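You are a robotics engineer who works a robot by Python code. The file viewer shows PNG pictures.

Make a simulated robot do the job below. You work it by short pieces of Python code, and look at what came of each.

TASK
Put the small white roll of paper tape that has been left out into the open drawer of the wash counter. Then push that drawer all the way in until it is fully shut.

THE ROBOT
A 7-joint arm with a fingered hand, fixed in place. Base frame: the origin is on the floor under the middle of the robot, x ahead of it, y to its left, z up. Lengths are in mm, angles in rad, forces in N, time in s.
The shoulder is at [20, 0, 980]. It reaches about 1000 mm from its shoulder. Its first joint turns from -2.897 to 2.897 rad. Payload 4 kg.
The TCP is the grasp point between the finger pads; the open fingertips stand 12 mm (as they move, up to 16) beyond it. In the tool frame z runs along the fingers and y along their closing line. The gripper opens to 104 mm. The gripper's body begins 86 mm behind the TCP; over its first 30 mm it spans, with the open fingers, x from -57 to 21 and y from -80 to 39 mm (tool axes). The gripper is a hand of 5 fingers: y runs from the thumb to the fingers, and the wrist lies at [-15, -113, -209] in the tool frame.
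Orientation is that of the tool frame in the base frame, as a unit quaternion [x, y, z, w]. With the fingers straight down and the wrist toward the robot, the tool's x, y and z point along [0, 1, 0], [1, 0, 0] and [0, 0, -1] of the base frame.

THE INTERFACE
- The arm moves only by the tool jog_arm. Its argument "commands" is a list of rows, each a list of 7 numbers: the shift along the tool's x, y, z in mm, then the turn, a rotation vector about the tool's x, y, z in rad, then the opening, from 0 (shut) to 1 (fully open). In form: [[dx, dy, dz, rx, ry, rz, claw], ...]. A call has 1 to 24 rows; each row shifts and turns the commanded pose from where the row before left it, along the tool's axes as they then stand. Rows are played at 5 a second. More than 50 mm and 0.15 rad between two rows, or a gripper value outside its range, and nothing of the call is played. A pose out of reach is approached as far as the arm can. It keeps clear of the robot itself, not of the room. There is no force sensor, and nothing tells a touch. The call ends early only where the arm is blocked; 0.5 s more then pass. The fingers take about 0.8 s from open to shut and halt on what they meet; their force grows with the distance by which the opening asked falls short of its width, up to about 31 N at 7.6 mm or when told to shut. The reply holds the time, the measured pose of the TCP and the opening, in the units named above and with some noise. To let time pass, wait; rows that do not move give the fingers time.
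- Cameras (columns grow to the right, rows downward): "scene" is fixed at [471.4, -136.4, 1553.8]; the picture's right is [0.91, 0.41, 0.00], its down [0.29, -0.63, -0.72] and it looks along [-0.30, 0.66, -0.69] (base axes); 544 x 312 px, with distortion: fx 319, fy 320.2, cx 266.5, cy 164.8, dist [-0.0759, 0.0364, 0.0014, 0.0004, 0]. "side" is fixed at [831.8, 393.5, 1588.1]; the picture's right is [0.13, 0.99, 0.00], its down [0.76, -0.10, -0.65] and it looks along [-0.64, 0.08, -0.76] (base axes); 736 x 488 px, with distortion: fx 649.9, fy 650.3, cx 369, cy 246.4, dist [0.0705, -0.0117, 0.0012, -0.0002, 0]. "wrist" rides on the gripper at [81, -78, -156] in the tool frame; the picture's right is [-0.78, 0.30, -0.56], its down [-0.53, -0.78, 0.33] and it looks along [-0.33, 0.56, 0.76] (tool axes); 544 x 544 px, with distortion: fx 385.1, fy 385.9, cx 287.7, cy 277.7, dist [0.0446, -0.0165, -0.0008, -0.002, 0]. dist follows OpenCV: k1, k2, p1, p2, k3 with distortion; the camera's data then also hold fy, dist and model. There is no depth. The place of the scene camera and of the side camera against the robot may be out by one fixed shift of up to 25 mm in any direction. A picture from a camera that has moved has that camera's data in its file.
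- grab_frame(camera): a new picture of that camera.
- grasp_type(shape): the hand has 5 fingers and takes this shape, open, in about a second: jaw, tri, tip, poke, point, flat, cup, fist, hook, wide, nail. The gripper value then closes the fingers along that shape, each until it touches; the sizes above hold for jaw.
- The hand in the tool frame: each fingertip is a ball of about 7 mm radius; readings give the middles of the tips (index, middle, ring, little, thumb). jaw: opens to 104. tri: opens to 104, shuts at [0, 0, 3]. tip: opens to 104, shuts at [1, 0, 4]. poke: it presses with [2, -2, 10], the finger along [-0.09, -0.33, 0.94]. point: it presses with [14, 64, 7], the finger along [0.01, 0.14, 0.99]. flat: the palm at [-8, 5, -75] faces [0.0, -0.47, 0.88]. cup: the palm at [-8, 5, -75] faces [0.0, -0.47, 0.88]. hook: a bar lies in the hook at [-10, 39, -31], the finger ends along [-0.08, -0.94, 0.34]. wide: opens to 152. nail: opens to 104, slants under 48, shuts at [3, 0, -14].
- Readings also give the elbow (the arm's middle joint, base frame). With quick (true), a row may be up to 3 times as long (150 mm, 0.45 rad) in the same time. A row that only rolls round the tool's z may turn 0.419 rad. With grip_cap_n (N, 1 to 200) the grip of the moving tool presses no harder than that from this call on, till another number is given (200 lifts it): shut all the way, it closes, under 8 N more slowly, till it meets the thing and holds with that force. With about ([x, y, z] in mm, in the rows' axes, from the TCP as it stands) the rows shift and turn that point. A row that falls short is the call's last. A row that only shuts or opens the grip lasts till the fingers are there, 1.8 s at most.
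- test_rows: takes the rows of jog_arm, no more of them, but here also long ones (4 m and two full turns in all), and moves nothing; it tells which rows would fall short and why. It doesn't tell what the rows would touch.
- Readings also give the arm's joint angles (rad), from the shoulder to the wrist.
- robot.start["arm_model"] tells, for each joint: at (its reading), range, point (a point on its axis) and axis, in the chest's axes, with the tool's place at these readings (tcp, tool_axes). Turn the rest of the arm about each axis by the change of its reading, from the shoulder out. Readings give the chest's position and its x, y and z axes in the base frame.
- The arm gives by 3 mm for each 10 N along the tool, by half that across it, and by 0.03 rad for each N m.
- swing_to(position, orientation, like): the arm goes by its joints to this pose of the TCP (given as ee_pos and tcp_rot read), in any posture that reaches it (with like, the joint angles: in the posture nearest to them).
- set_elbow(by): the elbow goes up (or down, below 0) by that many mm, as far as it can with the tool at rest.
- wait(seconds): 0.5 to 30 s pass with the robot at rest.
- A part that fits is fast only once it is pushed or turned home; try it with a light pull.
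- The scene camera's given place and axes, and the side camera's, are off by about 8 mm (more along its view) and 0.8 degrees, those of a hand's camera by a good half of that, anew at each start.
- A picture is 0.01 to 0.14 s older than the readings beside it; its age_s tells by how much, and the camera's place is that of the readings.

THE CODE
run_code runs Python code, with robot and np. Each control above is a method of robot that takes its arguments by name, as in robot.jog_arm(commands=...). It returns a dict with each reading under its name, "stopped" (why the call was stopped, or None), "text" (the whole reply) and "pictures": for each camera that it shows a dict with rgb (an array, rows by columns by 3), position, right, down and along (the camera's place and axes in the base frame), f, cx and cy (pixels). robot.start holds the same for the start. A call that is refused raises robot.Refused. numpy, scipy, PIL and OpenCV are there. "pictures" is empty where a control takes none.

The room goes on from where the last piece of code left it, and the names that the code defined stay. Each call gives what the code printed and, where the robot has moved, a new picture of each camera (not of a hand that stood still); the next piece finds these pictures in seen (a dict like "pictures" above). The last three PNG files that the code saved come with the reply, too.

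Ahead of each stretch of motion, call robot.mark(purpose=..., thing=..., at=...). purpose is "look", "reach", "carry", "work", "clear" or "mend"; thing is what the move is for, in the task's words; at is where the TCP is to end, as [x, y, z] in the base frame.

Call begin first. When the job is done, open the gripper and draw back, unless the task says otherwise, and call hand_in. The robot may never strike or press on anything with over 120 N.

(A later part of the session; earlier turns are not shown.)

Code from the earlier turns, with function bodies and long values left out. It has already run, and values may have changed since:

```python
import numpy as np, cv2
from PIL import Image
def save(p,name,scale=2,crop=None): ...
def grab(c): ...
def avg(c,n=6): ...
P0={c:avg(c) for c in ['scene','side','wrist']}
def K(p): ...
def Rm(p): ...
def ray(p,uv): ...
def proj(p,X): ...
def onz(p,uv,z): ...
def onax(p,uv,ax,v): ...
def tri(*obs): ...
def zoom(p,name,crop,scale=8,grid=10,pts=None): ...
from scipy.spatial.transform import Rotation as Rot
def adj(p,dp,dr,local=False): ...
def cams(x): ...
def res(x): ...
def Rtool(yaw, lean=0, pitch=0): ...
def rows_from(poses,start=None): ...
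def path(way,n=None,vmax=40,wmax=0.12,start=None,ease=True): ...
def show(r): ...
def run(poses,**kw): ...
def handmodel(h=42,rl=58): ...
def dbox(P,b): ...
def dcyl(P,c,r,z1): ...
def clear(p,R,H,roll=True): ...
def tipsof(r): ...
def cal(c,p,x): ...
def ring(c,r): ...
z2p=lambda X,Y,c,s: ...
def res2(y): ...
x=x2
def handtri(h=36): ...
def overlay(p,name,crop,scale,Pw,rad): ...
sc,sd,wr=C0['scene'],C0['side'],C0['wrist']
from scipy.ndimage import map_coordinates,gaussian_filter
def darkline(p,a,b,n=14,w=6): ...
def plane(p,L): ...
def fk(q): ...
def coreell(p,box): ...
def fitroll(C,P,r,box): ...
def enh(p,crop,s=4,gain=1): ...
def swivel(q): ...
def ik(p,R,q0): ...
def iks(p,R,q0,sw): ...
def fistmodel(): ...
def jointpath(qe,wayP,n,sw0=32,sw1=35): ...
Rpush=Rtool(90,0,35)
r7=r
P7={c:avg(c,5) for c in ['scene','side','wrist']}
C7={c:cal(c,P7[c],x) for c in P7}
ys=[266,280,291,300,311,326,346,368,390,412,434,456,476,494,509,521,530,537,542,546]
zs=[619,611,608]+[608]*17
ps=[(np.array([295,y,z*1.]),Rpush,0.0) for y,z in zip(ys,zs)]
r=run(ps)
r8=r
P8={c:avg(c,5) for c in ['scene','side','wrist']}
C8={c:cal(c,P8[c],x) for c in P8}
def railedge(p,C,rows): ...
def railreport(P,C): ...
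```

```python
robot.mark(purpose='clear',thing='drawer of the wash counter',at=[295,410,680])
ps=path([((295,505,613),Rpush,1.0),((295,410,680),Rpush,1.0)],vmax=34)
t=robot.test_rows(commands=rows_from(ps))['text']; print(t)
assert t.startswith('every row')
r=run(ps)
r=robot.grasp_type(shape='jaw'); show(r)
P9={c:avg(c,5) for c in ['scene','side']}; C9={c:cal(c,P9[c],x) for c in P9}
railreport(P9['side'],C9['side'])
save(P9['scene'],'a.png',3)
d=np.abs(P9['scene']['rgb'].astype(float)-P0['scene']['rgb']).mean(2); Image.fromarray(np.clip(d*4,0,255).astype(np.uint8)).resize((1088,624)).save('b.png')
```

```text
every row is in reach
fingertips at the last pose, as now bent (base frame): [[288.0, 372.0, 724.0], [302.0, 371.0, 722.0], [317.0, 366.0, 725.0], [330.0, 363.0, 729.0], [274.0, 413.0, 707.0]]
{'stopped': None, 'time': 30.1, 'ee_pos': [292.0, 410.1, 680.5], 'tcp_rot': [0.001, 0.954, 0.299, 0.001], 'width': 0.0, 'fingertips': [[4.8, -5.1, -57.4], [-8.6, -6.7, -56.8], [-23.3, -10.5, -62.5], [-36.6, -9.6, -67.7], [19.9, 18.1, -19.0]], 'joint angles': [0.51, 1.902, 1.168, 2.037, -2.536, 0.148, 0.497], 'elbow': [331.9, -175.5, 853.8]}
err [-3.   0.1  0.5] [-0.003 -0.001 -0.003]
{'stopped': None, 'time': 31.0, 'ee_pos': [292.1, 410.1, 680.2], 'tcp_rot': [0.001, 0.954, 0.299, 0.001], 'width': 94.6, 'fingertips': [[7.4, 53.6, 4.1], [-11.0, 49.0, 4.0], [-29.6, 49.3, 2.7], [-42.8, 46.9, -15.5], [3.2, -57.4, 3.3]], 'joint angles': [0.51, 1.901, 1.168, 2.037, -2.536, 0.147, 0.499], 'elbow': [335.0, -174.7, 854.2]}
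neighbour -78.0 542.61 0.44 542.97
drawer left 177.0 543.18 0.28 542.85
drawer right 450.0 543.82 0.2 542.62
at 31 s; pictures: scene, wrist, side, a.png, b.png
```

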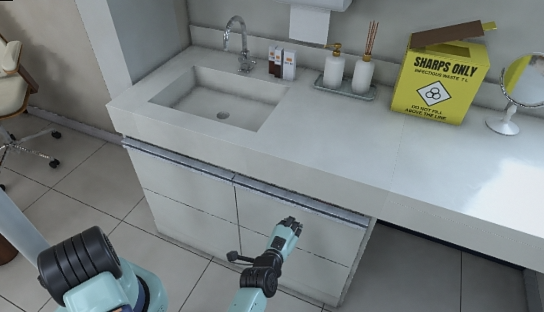

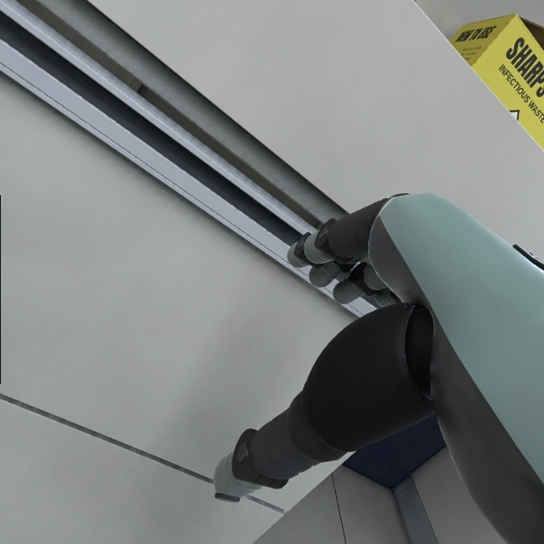

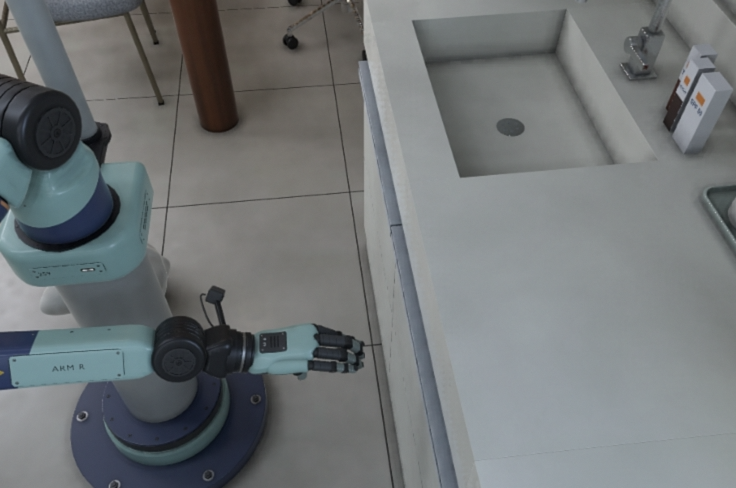

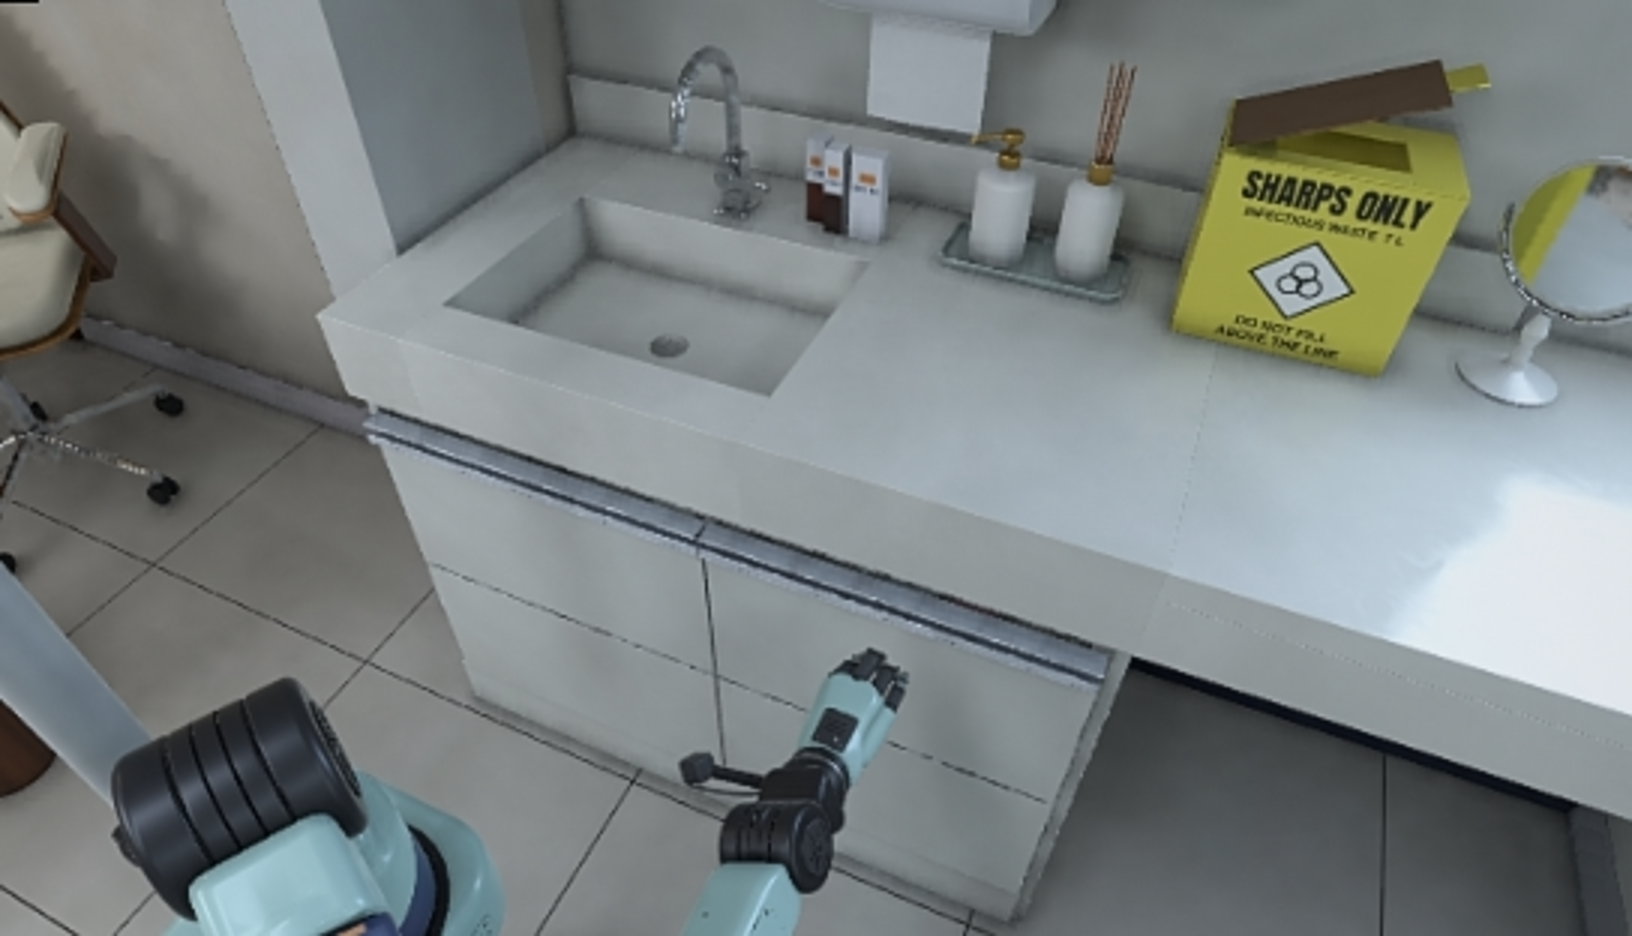

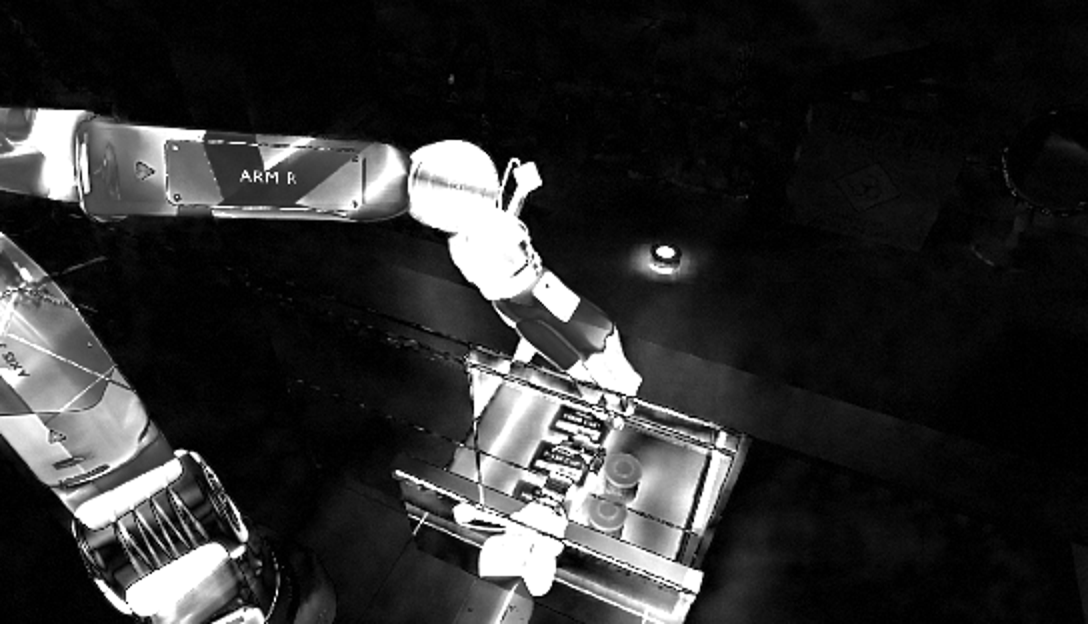

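Request:
hand_in()

```text
Handed in.
```

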